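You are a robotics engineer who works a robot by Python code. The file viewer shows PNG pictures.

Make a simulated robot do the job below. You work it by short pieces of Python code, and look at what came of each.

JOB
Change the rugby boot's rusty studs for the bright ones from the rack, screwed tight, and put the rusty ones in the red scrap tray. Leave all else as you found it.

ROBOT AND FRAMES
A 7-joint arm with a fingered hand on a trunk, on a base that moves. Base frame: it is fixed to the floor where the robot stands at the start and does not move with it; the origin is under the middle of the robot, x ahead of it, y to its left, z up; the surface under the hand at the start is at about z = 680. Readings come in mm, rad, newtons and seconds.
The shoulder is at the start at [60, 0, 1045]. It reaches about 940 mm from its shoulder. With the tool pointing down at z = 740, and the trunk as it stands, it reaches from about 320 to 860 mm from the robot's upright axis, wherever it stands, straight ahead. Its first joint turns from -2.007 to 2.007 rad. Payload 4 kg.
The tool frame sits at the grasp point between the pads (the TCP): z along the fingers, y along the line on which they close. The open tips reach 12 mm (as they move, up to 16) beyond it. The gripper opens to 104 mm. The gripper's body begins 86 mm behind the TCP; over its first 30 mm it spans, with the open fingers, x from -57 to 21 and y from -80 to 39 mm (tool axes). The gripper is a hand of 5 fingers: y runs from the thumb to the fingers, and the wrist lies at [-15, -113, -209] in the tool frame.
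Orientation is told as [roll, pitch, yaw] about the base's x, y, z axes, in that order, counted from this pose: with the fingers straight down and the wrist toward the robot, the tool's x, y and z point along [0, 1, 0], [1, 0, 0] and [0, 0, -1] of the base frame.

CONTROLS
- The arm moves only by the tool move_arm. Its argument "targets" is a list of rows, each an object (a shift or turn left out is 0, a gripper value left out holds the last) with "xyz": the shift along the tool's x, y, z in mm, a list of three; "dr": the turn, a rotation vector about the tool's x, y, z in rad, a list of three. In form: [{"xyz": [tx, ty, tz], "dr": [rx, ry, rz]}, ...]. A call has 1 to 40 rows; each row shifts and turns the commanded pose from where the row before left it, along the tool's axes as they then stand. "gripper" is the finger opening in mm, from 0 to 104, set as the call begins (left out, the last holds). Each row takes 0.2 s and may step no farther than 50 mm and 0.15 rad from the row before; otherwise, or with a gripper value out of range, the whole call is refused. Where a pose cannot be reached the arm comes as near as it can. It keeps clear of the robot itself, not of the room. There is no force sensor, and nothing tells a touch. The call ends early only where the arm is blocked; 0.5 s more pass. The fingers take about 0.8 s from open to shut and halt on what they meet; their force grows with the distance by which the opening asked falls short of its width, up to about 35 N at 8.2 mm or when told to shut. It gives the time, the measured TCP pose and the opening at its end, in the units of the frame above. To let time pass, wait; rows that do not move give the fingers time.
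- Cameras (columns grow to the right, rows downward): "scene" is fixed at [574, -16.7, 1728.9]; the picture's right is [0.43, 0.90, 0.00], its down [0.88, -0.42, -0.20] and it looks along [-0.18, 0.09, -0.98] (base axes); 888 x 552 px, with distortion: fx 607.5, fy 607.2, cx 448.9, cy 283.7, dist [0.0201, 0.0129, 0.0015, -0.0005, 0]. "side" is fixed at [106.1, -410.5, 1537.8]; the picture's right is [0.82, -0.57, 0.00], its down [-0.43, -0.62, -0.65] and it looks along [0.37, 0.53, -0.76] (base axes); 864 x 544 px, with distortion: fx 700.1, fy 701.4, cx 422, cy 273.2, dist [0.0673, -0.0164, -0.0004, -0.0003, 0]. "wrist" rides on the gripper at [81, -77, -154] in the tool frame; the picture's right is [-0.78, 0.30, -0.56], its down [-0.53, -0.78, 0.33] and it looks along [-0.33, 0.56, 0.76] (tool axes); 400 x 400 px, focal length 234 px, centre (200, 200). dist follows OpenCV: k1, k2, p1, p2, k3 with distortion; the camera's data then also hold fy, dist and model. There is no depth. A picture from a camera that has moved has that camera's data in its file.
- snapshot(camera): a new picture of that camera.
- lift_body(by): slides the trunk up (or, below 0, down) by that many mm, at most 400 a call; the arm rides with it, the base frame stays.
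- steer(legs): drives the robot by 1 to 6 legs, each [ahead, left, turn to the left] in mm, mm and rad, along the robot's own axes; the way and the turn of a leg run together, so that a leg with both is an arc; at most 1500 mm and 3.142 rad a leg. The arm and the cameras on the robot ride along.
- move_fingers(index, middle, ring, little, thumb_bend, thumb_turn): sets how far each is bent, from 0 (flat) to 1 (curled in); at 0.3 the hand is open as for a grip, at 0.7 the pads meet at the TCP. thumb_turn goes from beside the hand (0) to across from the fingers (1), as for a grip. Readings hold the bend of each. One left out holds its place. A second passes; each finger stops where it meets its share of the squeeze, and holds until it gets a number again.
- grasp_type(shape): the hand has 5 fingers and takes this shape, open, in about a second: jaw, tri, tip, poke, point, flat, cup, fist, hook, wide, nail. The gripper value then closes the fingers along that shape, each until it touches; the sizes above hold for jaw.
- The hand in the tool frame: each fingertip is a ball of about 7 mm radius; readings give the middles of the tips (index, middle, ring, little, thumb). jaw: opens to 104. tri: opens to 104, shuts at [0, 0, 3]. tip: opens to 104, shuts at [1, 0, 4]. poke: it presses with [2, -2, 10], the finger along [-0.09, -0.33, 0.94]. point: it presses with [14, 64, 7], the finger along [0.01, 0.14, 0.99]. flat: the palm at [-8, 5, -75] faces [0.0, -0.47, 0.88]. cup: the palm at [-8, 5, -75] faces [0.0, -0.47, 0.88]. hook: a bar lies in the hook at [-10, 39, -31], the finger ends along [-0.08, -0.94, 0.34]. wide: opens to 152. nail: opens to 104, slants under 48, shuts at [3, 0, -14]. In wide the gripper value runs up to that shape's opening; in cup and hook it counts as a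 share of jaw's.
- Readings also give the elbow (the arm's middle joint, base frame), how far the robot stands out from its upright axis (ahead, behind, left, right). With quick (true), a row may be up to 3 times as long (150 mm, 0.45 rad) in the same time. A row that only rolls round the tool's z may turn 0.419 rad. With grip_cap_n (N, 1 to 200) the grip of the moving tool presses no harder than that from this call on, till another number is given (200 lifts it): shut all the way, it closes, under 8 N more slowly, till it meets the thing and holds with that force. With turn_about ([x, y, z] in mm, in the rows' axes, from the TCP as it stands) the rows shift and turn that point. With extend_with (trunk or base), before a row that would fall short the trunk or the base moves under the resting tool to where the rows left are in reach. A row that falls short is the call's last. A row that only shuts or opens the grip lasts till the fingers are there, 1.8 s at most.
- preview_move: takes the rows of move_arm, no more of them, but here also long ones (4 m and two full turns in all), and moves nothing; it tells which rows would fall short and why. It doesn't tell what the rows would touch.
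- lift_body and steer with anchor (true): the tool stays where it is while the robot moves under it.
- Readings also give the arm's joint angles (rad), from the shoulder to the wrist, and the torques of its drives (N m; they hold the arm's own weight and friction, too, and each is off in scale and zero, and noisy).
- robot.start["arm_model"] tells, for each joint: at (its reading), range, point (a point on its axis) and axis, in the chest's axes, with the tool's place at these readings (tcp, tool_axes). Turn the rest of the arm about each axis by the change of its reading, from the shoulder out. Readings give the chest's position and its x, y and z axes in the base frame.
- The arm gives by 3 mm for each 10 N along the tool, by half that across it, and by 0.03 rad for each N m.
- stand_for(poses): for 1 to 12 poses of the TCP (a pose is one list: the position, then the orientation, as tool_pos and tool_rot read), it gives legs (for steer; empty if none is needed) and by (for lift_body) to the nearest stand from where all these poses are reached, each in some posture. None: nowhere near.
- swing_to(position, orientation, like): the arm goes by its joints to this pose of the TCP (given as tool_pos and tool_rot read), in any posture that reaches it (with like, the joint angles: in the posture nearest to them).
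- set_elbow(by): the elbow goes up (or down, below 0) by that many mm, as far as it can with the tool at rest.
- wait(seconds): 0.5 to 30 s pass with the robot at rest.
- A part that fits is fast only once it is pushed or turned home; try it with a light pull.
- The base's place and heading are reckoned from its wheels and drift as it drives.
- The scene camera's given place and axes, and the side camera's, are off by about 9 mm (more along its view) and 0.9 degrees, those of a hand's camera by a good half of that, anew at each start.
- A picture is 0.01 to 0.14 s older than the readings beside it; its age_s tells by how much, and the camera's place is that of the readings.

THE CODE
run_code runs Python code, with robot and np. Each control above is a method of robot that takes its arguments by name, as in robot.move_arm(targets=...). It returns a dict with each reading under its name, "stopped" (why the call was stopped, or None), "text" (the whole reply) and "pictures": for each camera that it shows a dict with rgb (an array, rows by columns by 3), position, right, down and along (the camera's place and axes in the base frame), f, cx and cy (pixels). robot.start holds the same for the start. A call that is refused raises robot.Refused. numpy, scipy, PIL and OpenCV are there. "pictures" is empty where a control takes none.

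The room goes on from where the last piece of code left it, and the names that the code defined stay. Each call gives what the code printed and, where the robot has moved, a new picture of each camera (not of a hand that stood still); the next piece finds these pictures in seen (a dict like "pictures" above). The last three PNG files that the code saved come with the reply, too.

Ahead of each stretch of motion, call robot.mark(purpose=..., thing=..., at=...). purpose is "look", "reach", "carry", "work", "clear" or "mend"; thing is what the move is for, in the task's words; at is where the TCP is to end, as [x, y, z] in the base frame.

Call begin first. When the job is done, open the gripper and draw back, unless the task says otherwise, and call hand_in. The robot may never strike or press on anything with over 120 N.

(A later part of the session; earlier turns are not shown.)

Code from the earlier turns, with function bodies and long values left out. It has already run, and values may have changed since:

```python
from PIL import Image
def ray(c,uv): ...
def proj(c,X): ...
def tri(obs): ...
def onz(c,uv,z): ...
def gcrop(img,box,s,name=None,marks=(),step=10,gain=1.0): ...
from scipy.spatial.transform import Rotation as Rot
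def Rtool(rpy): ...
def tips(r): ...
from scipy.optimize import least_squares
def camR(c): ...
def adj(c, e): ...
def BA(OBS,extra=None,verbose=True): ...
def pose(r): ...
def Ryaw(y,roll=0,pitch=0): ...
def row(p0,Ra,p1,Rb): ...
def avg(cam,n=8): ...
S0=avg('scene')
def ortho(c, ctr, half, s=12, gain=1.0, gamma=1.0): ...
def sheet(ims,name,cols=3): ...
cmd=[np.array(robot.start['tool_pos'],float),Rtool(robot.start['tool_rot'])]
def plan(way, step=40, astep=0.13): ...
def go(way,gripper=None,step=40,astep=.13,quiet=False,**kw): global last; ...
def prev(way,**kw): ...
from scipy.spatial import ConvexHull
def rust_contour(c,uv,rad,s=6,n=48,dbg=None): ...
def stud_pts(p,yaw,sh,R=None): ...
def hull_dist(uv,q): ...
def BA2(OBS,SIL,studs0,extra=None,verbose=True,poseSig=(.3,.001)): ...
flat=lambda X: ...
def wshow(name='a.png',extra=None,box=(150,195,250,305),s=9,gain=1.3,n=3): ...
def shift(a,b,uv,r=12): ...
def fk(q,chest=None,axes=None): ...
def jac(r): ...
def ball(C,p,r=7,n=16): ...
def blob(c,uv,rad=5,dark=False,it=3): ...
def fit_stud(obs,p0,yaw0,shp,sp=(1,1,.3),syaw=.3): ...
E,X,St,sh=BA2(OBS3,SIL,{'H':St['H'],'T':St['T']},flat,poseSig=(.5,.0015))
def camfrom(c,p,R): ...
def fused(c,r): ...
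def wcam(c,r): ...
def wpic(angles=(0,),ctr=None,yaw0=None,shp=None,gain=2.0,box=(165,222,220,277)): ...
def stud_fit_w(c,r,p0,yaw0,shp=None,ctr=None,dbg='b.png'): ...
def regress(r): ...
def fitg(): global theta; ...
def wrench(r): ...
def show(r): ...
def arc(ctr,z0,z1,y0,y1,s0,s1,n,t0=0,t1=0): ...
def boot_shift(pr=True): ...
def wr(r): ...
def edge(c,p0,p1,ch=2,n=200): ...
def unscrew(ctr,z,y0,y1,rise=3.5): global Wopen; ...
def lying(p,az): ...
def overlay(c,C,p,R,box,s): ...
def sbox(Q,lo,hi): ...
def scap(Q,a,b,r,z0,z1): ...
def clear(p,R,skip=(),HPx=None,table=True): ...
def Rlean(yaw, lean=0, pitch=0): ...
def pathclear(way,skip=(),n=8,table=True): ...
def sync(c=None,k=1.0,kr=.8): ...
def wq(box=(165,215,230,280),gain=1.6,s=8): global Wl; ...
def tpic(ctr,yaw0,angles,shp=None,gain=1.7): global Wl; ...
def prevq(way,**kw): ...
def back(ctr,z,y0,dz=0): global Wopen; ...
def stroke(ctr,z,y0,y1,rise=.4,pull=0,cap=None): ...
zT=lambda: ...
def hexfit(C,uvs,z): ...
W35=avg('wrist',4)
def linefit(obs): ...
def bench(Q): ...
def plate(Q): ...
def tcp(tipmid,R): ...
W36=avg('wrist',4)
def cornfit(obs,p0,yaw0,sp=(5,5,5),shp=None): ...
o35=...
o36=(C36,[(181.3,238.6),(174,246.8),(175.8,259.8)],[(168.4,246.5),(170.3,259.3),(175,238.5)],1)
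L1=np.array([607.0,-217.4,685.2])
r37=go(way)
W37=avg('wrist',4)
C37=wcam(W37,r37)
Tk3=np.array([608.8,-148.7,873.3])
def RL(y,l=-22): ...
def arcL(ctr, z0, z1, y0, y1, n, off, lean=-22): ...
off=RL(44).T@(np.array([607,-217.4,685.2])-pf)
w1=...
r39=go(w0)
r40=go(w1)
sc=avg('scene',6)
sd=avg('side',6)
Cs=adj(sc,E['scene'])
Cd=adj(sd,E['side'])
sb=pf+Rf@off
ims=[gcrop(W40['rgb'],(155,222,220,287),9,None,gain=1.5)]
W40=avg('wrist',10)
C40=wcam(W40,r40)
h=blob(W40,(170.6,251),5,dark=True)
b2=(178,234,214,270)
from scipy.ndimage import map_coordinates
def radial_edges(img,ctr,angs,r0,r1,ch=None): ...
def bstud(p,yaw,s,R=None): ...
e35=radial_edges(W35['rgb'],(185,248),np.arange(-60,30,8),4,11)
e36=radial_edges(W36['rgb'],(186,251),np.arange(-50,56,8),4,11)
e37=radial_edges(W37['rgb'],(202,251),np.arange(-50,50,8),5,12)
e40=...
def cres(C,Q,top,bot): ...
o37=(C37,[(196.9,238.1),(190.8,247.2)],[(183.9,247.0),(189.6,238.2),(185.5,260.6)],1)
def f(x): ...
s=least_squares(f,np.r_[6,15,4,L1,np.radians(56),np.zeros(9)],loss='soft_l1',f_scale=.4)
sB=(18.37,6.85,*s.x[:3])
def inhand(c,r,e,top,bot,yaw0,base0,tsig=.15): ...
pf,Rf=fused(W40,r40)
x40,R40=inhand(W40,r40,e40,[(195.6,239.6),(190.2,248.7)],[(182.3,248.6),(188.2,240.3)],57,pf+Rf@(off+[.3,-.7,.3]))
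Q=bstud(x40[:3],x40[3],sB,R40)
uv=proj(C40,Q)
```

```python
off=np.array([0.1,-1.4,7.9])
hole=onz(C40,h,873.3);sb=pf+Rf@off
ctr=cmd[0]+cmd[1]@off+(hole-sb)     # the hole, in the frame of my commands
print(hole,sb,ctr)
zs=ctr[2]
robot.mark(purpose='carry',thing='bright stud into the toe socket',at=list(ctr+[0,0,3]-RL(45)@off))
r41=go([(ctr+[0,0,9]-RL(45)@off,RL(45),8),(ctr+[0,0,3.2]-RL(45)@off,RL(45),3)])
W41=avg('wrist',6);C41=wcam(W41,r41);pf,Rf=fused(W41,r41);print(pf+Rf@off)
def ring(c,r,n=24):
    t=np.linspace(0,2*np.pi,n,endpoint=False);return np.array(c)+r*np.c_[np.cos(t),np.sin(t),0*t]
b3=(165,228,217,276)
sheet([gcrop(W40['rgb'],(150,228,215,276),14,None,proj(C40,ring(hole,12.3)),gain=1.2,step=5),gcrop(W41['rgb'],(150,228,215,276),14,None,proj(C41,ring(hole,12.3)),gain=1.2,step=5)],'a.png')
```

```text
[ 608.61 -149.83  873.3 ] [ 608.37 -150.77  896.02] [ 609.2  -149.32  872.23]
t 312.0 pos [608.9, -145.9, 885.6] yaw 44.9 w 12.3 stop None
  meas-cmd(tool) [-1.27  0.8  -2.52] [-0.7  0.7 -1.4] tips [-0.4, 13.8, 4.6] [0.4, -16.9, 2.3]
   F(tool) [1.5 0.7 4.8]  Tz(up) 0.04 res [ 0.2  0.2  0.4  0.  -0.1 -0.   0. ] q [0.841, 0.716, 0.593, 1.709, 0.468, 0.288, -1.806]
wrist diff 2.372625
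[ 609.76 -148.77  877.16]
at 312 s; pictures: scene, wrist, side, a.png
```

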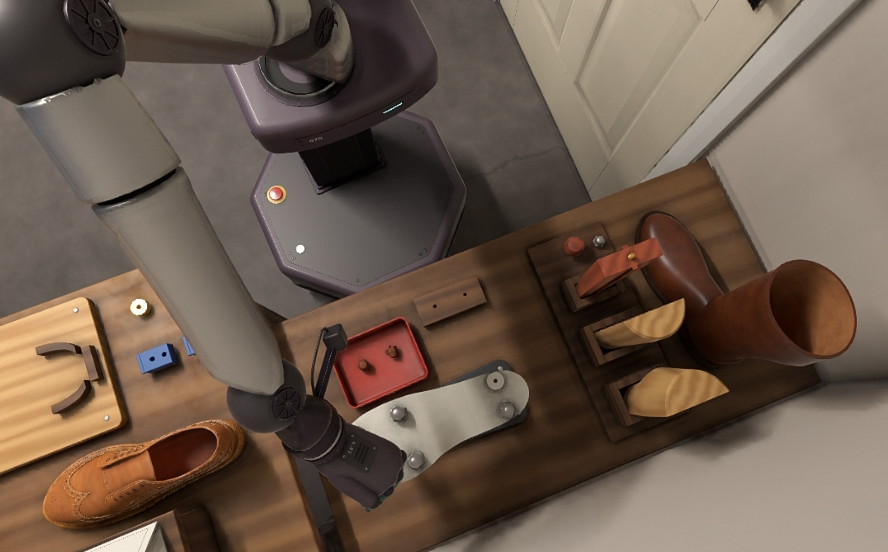

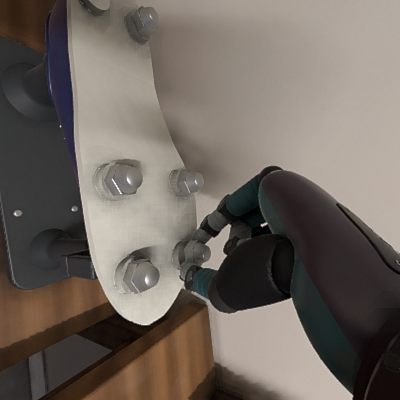

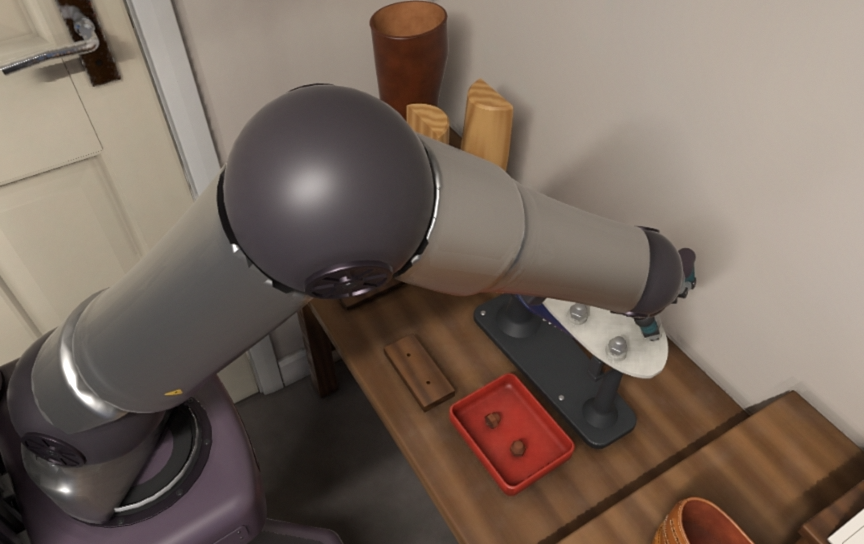

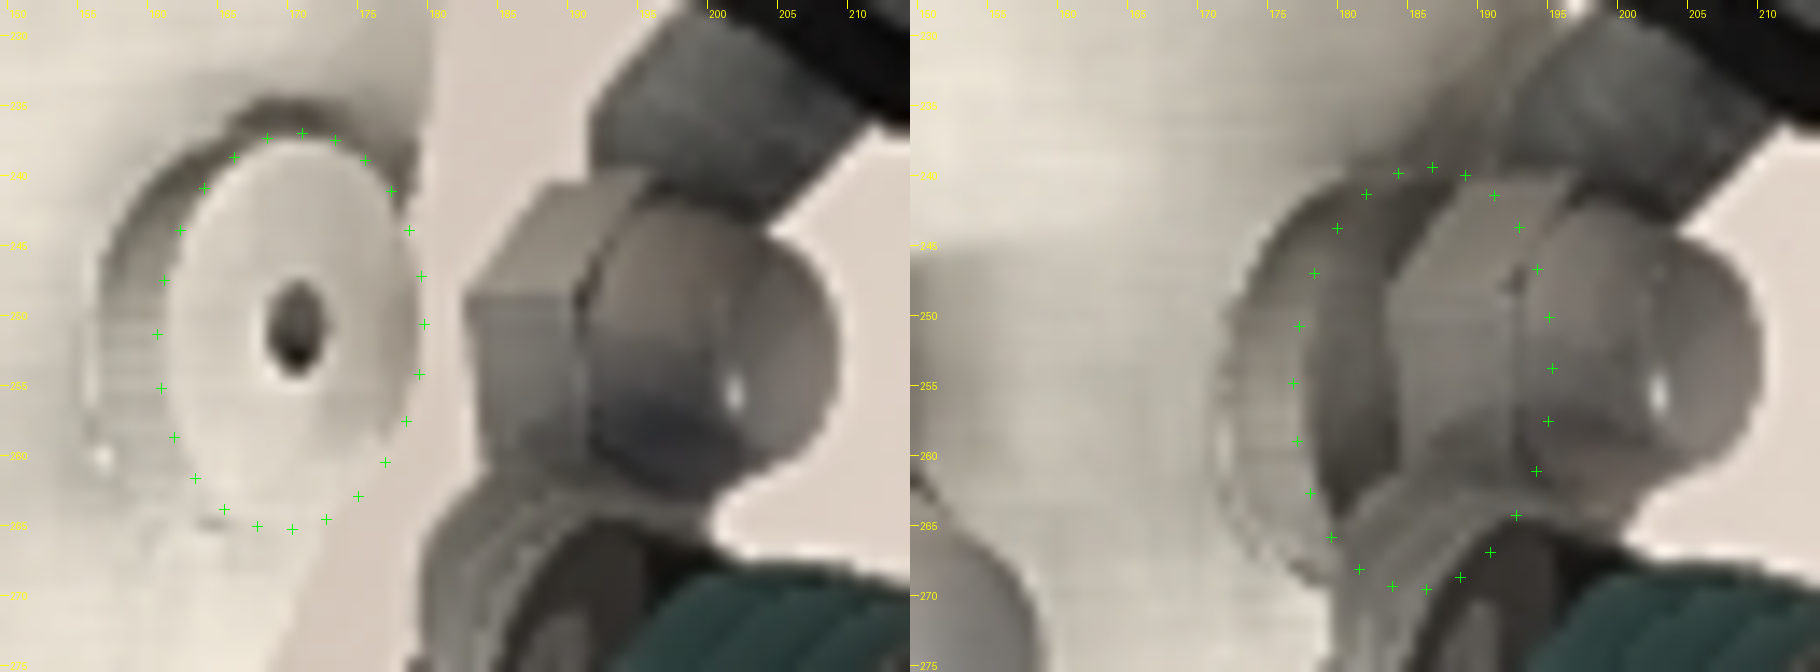

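```python
ctr=ctr+[-.7,-1.0,0]
robot.mark(purpose='work',thing='screw bright stud into the toe socket',at=list(ctr+[0,0,3]-RL(-72)@off))
way=arcL(ctr,zs+3.4,zs+3.4,45,45,1,off)+arcL(ctr,zs+3.4,zs+3.0,45,-72,14,off)
print(clear(*way[-1][:2]))
r42=go(way);print('out of reach' in r42['text'])
W42=avg('wrist',4);C42=wcam(W42,r42);pf,Rf=fused(W42,r42);print(pf+Rf@off)
sheet([gcrop(W41['rgb'],(165,228,215,276),14,None,gain=1.3,step=5),gcrop(W42['rgb'],(165,228,215,276),14,None,proj(C42,ring(hole,12.3)),gain=1.3,step=5)],'a.png')
```

```text
[('toe', (1.8, 0)), ('studs', (11.4, 23)), ('bar', (17.2, 22))]
t 315.6 pos [611.4, -148.7, 883.1] yaw -71.8 w 0.0 stop None
  meas-cmd(tool) [ 0.17 -2.04 -0.64] [-9.5 -6.2  2.7] tips [1.4, 3.8, 4.8] [0.8, -8.4, 3.1]
   F(tool) [1.1 0.2 5.8]  Tz(up) -0.09 res [ 0.8  0.4 -0.7 -0.7  0.1  0.1 -0. ] q [-0.567, 1.426, -1.485, 1.208, 0.719, 1.22, 0.634]
False
wrist diff 1.1205770833333333
[ 609.1  -148.24  875.98]
at 316 s; pictures: scene, wrist, side, a.png
```

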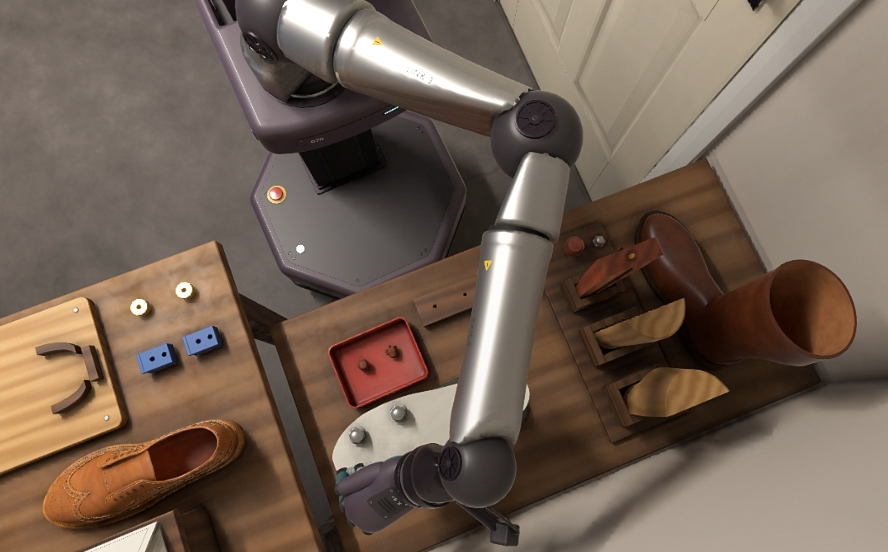

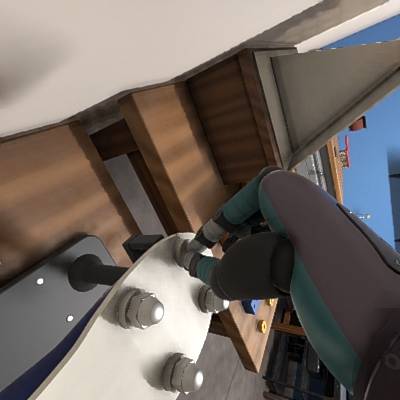

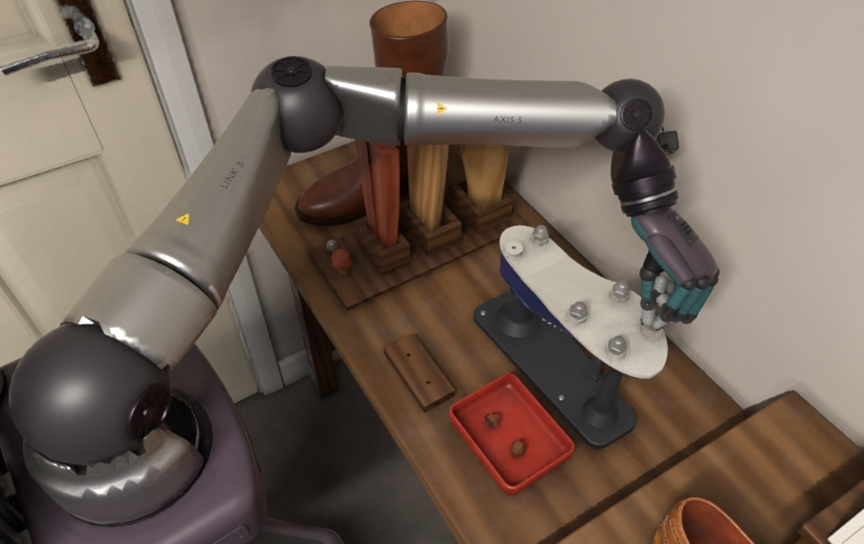

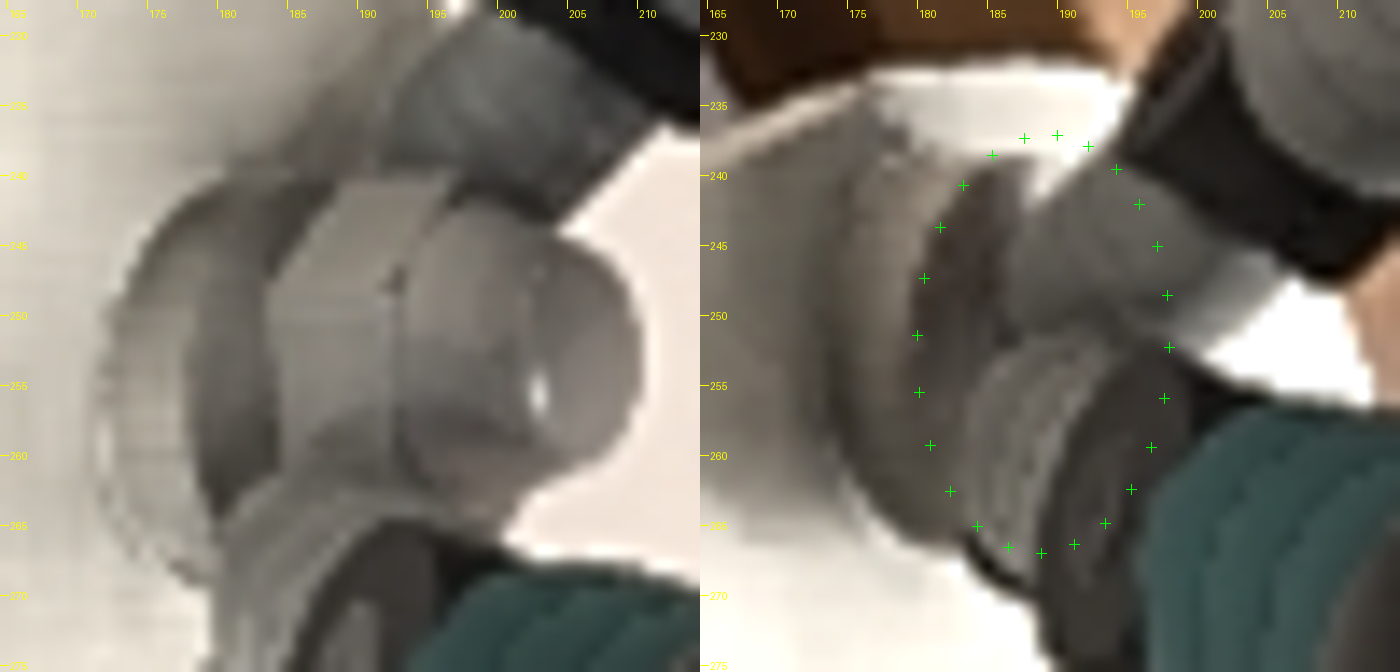

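```python
sc2=avg('scene',6);sd2=avg('side',6)
Image.fromarray(np.clip(W42['rgb']*1.6,0,255).astype(np.uint8)).resize((1200,1200),Image.BICUBIC).save('a.png')
gcrop(sc2['rgb'],(230,250,680,552),3,'b.png',gain=1.7,step=50)
gcrop(sd2['rgb'],(380,200,800,544),3,'c.png',gain=1.7,step=50)
```

```text
scene diff 0.7949858826217522
side diff 0.8382601159676834
at 316 s; pictures: a.png, b.png, c.png
```

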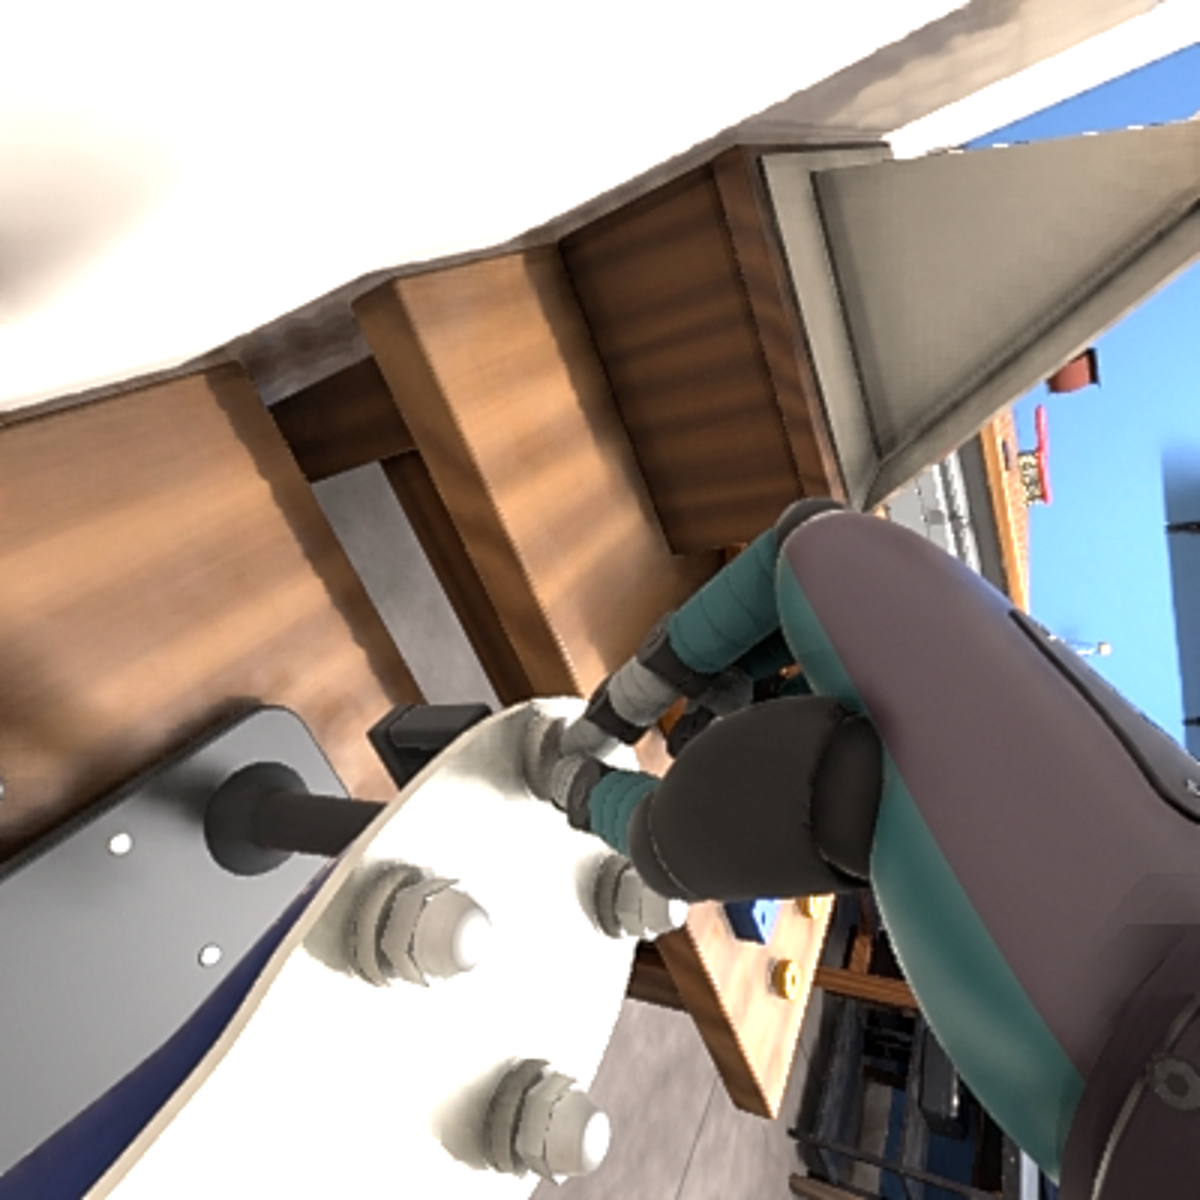

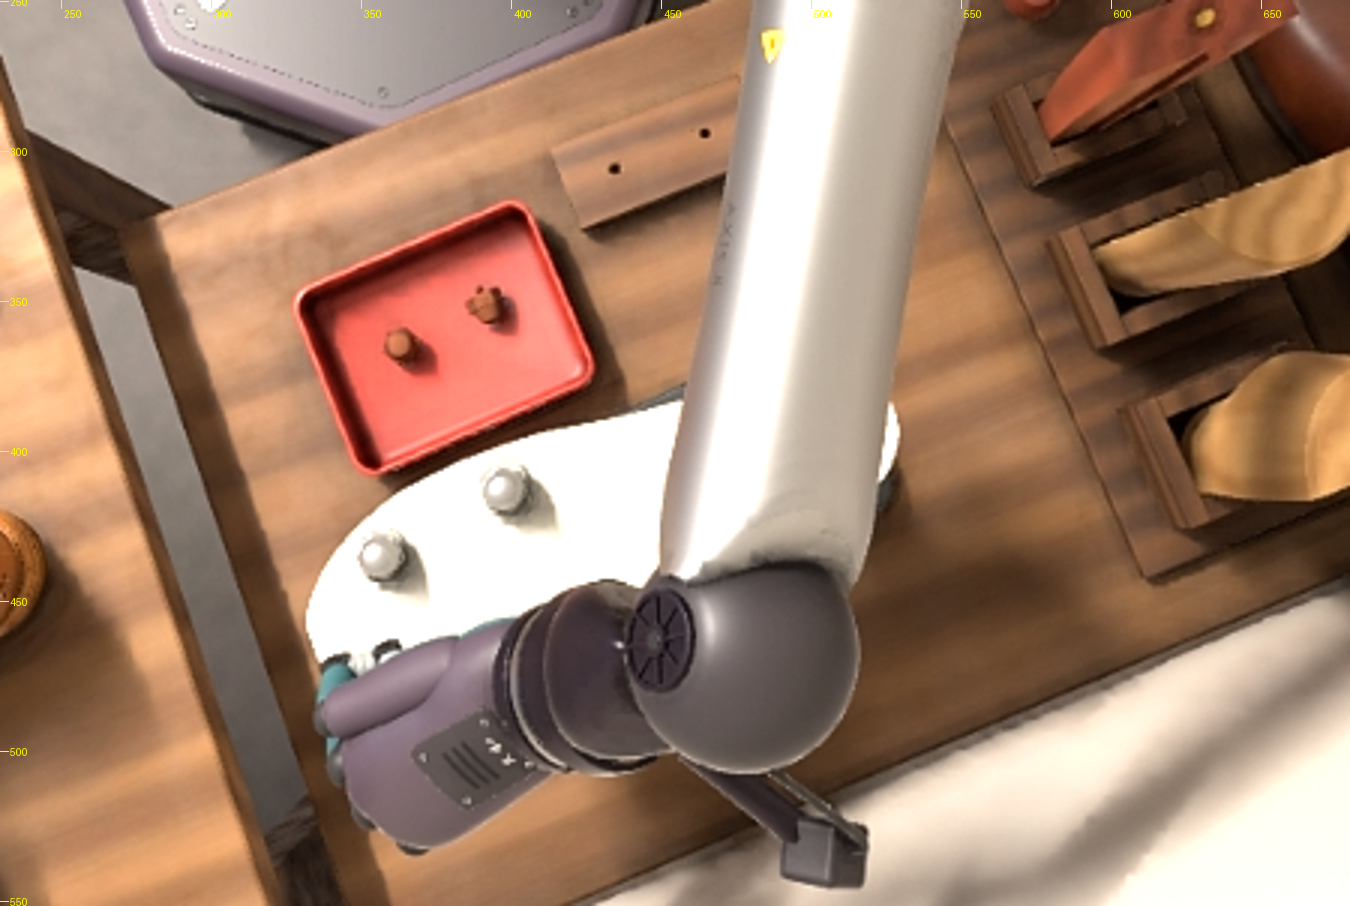

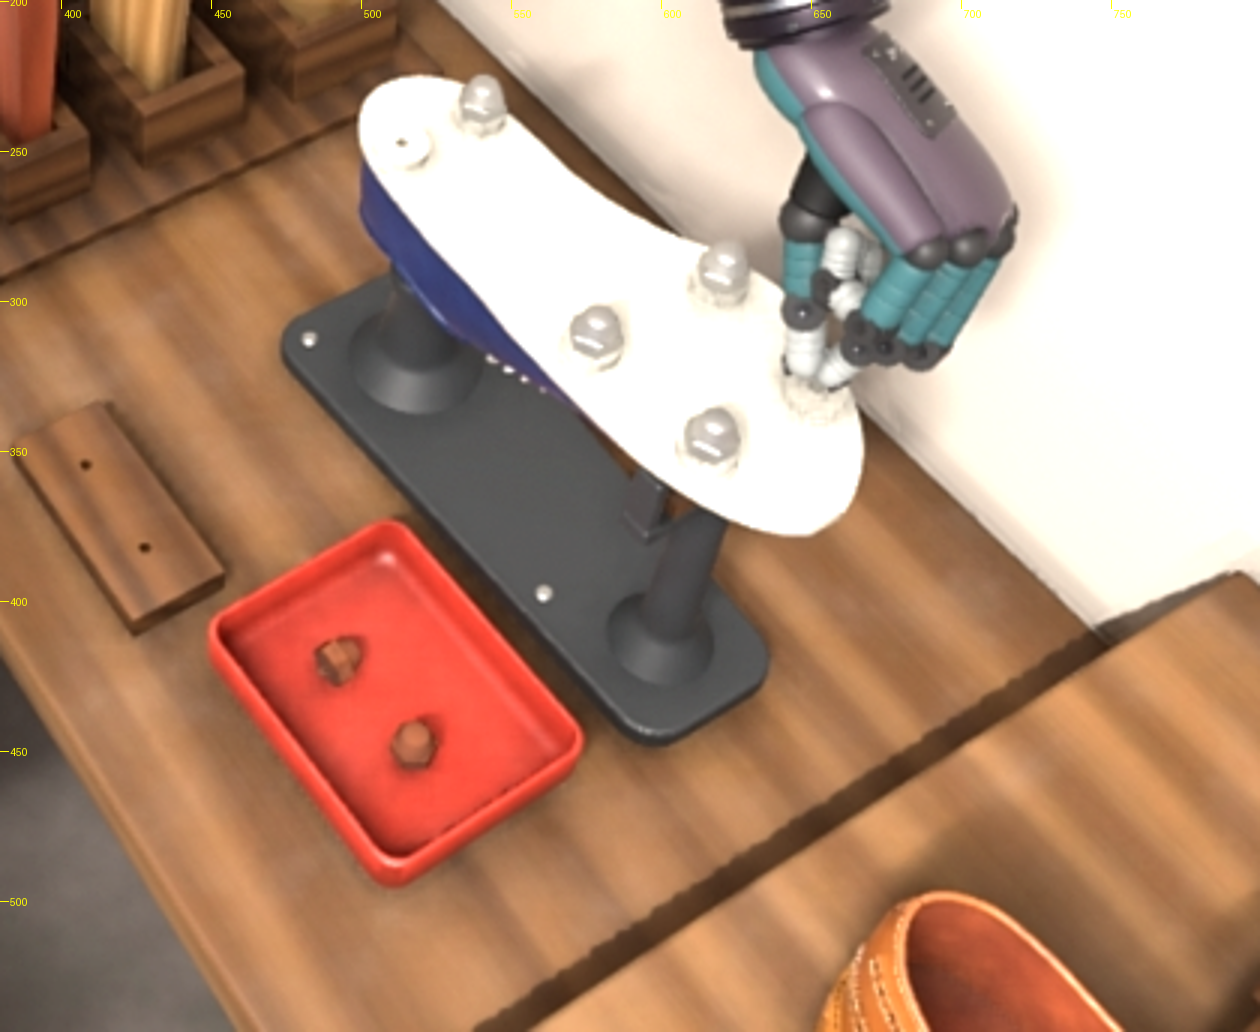

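```python
W42=avg('wrist',8);C42=wcam(W42,r42)
gcrop(W42['rgb'],(0,235,50,295),14,'a.png',gain=2.4)
print(onz(C42,(-2,262),689))
Cs2=adj(sc2,E['scene']);print(proj(Cs2,onz(C42,(-2,262),689)))
d=np.abs(sc2['rgb'].astype(int)-sc['rgb']).sum(2);Image.fromarray(np.clip(d*3,0,255).astype(np.uint8)).save('b.png')
boot_shift()
```

```text
wrist diff 4.376645833333333
[653.9  -83.82 689.  ]
[[433.1  470.33]]
boot px [array([ 0.05, -0.79], dtype=float32), array([ 0.55, -0.31], dtype=float32), array([ 12.49, -11.71], dtype=float32)]
at 316 s; pictures: a.png, b.png
```

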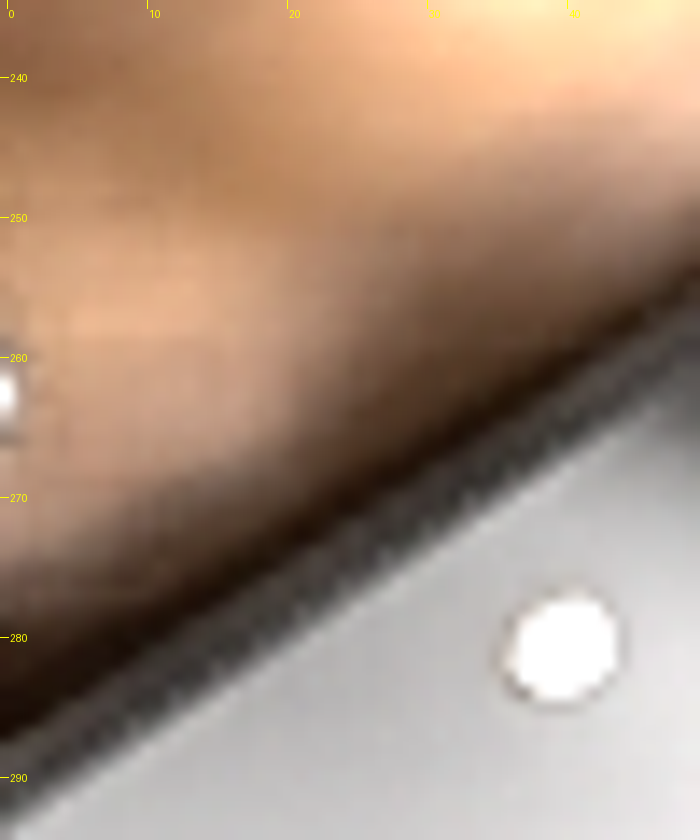

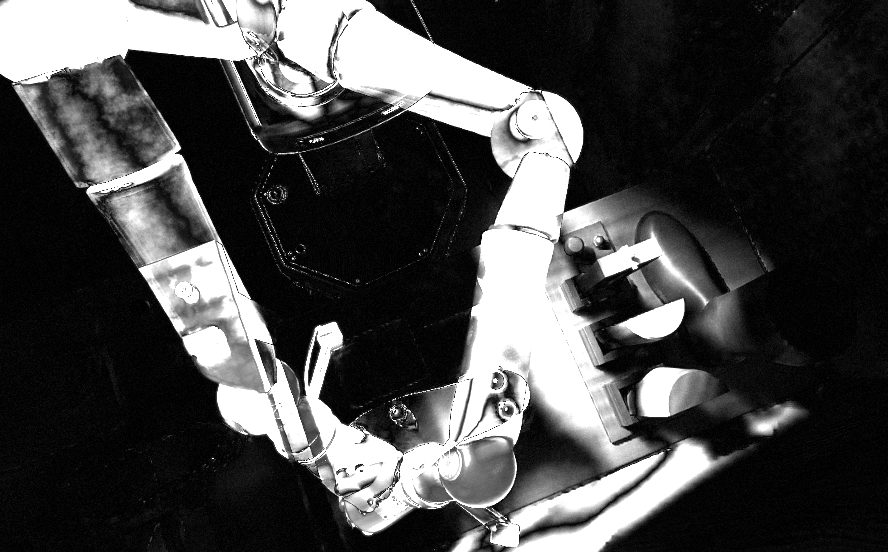

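```python
way=[(cmd[0]+[0,0,30],cmd[1],15),((612,-90,935),Rlean(-76,-16)),((618,10,935),Rlean(-80,-10))]
pathclear(way);prevq(way)
robot.mark(purpose='mend',thing='bright stud fallen behind the stand',at=[618,10,935])
r43=go(way,gripper=33)
W43=avg('wrist',6);C43=wcam(W43,r43);sc=avg('scene',8);sd=avg('side',4);Cs=adj(sc,E['scene']);Cd=adj(sd,E['side'])
L3=np.array([657,-78,689.])
ims=[]
for C in (C43,Cs):
    u,v=proj(C,L3)[0].astype(int);ims.append(gcrop(C['rgb'],(u-25,v-25,u+25,v+25),14,None,gain=1.8))
sheet(ims,'a.png')
```

```text
seg [ 612. -151.  913.] (np.float64(0.12), ('toe', (5.6, 0)))
  seg [612 -90 935] (np.float64(0.38), ('studs', (17.8, 22)))
  seg [618  10 935] (np.float64(0.12), ('wall', (26.6, 27)))
7 every row is in reach
t 318.4 pos [618.5, 8.6, 934.8] yaw -80.0 w 32.9 stop None
  meas-cmd(tool) [0.28 1.46 0.16] [-5.5 -3.5  0.3] tips [0.4, 24.6, 3.4] [-0.1, -25.2, 3.4]
   F(tool) [ 1.  -0.3  0.4]  Tz(up) 0.09 res [ 0.3 -0.3 -0.2  0.2  0.1  0.  -0. ] q [-0.824, 1.367, -1.581, 1.189, 0.75, 1.44, 0.981]
wrist diff 4.589341666666667
scene diff 0.7948797982765374
side diff 0.8407614492556281
at 318 s; pictures: scene, wrist, side, a.png
```

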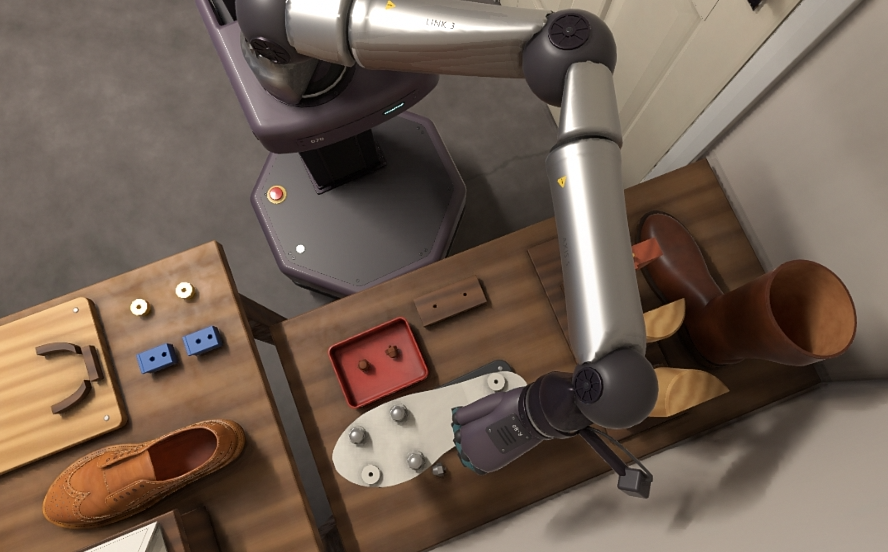

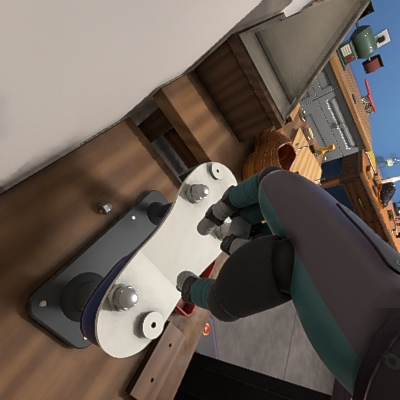

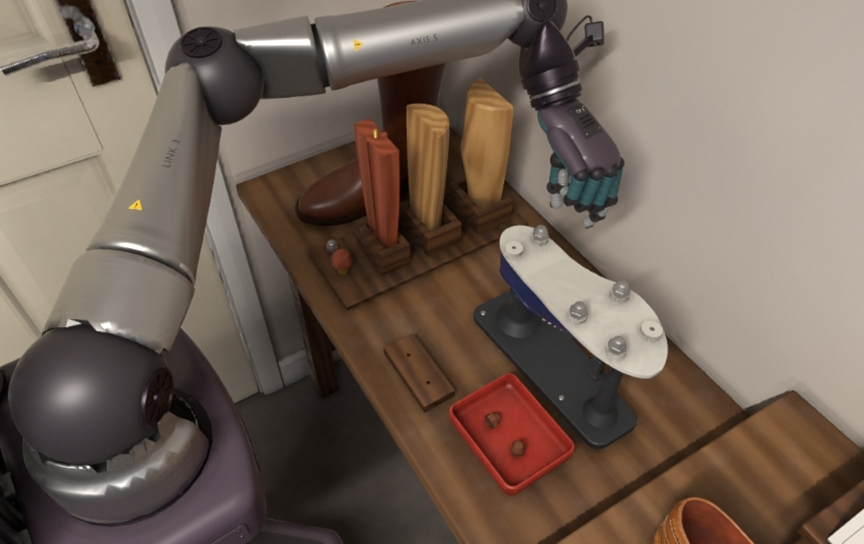

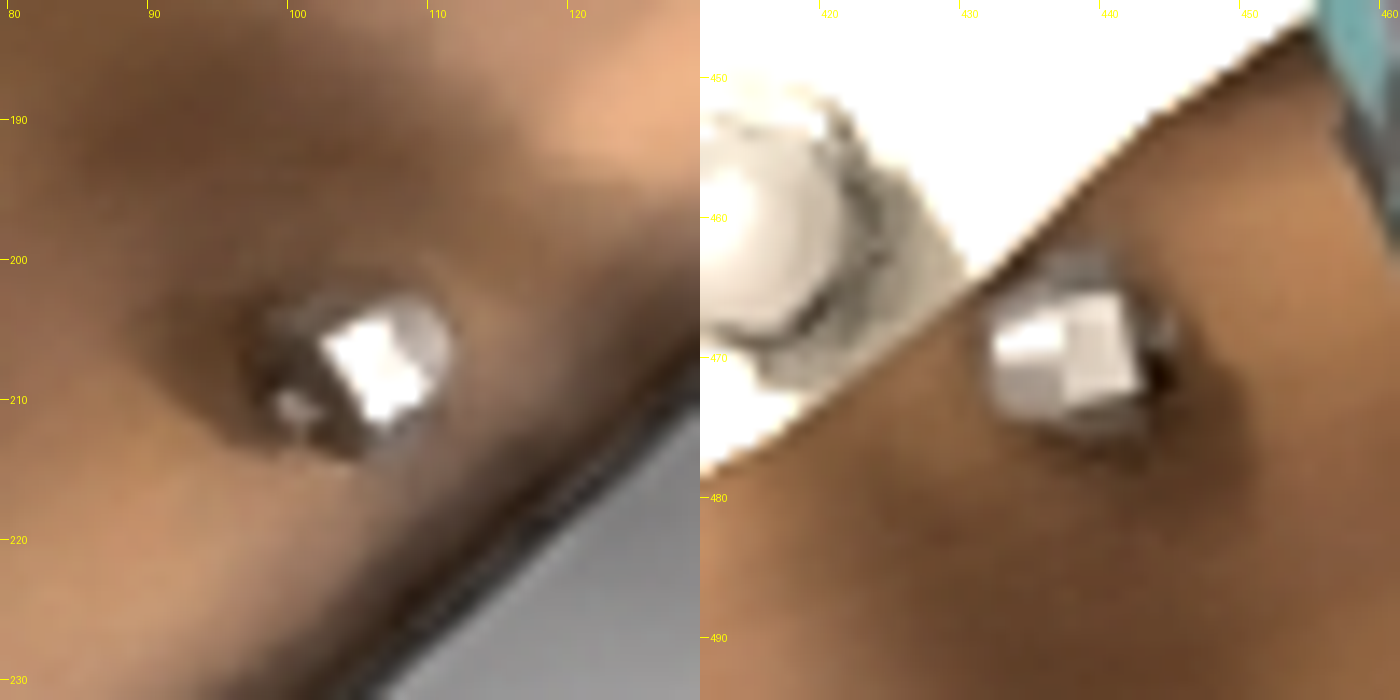

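```python
print(tri([(C43,(106,208)),(Cs,(440,469.3))]))   # middle of the top flat
print('top flat corners',[onz(Cs,uv,698.8).round(1) for uv in [(437,466),(441.6,465.2),(443,472.3),(438,473.3)]])
print('shank',tri([(C43,(100.5,210.5)),(Cs,(444.3,468.5))]))
print('table back edge',[onz(Cs,uv,680).round() for uv in [(420,552),(500,516),(600,473),(700,431),(820,380)]])
print('wrist view edge',[onz(C43,uv,680).round() for uv in [(0,193),(60,159),(125,120)]])
print('bench back',onz(Cd,(792,390),782).round(),onz(Cd,(863,452),782).round())
sheet([gcrop(sc['rgb'],(380,400,720,552),4,None,gain=1.5,step=20)],'a.png')
sheet([gcrop(W43['rgb'],(0,80,240,380),4,None,gain=1.9,step=20)],'b.png')
sheet([gcrop(S0['rgb'],(320,350,545,500),6,None,gain=1.0,step=20)],'c.png')
```

```text
(array([657.21, -73.13, 698.22]), [0.9, 0.9])
top flat corners [array([649.8, -74.8, 698.8]), array([651.8, -67.7, 698.8]), array([662.5, -70.3, 698.8]), array([660.5, -78.1, 698.8])]
shank (array([659.73, -66.77, 690.75]), [0.9, 0.9])
table back edge [array([ 757., -155.,  680.]), array([764., -17., 680.]), array([774., 158., 680.]), array([785., 338., 680.]), array([797., 559., 680.])]
wrist view edge [array([769.,   4., 680.]), array([760., -90., 680.]), array([ 750., -249.,  680.])]
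bench back [ 744. -277.  782.] [ 739. -372.  782.]
at 318 s; pictures: a.png, b.png, c.png
```

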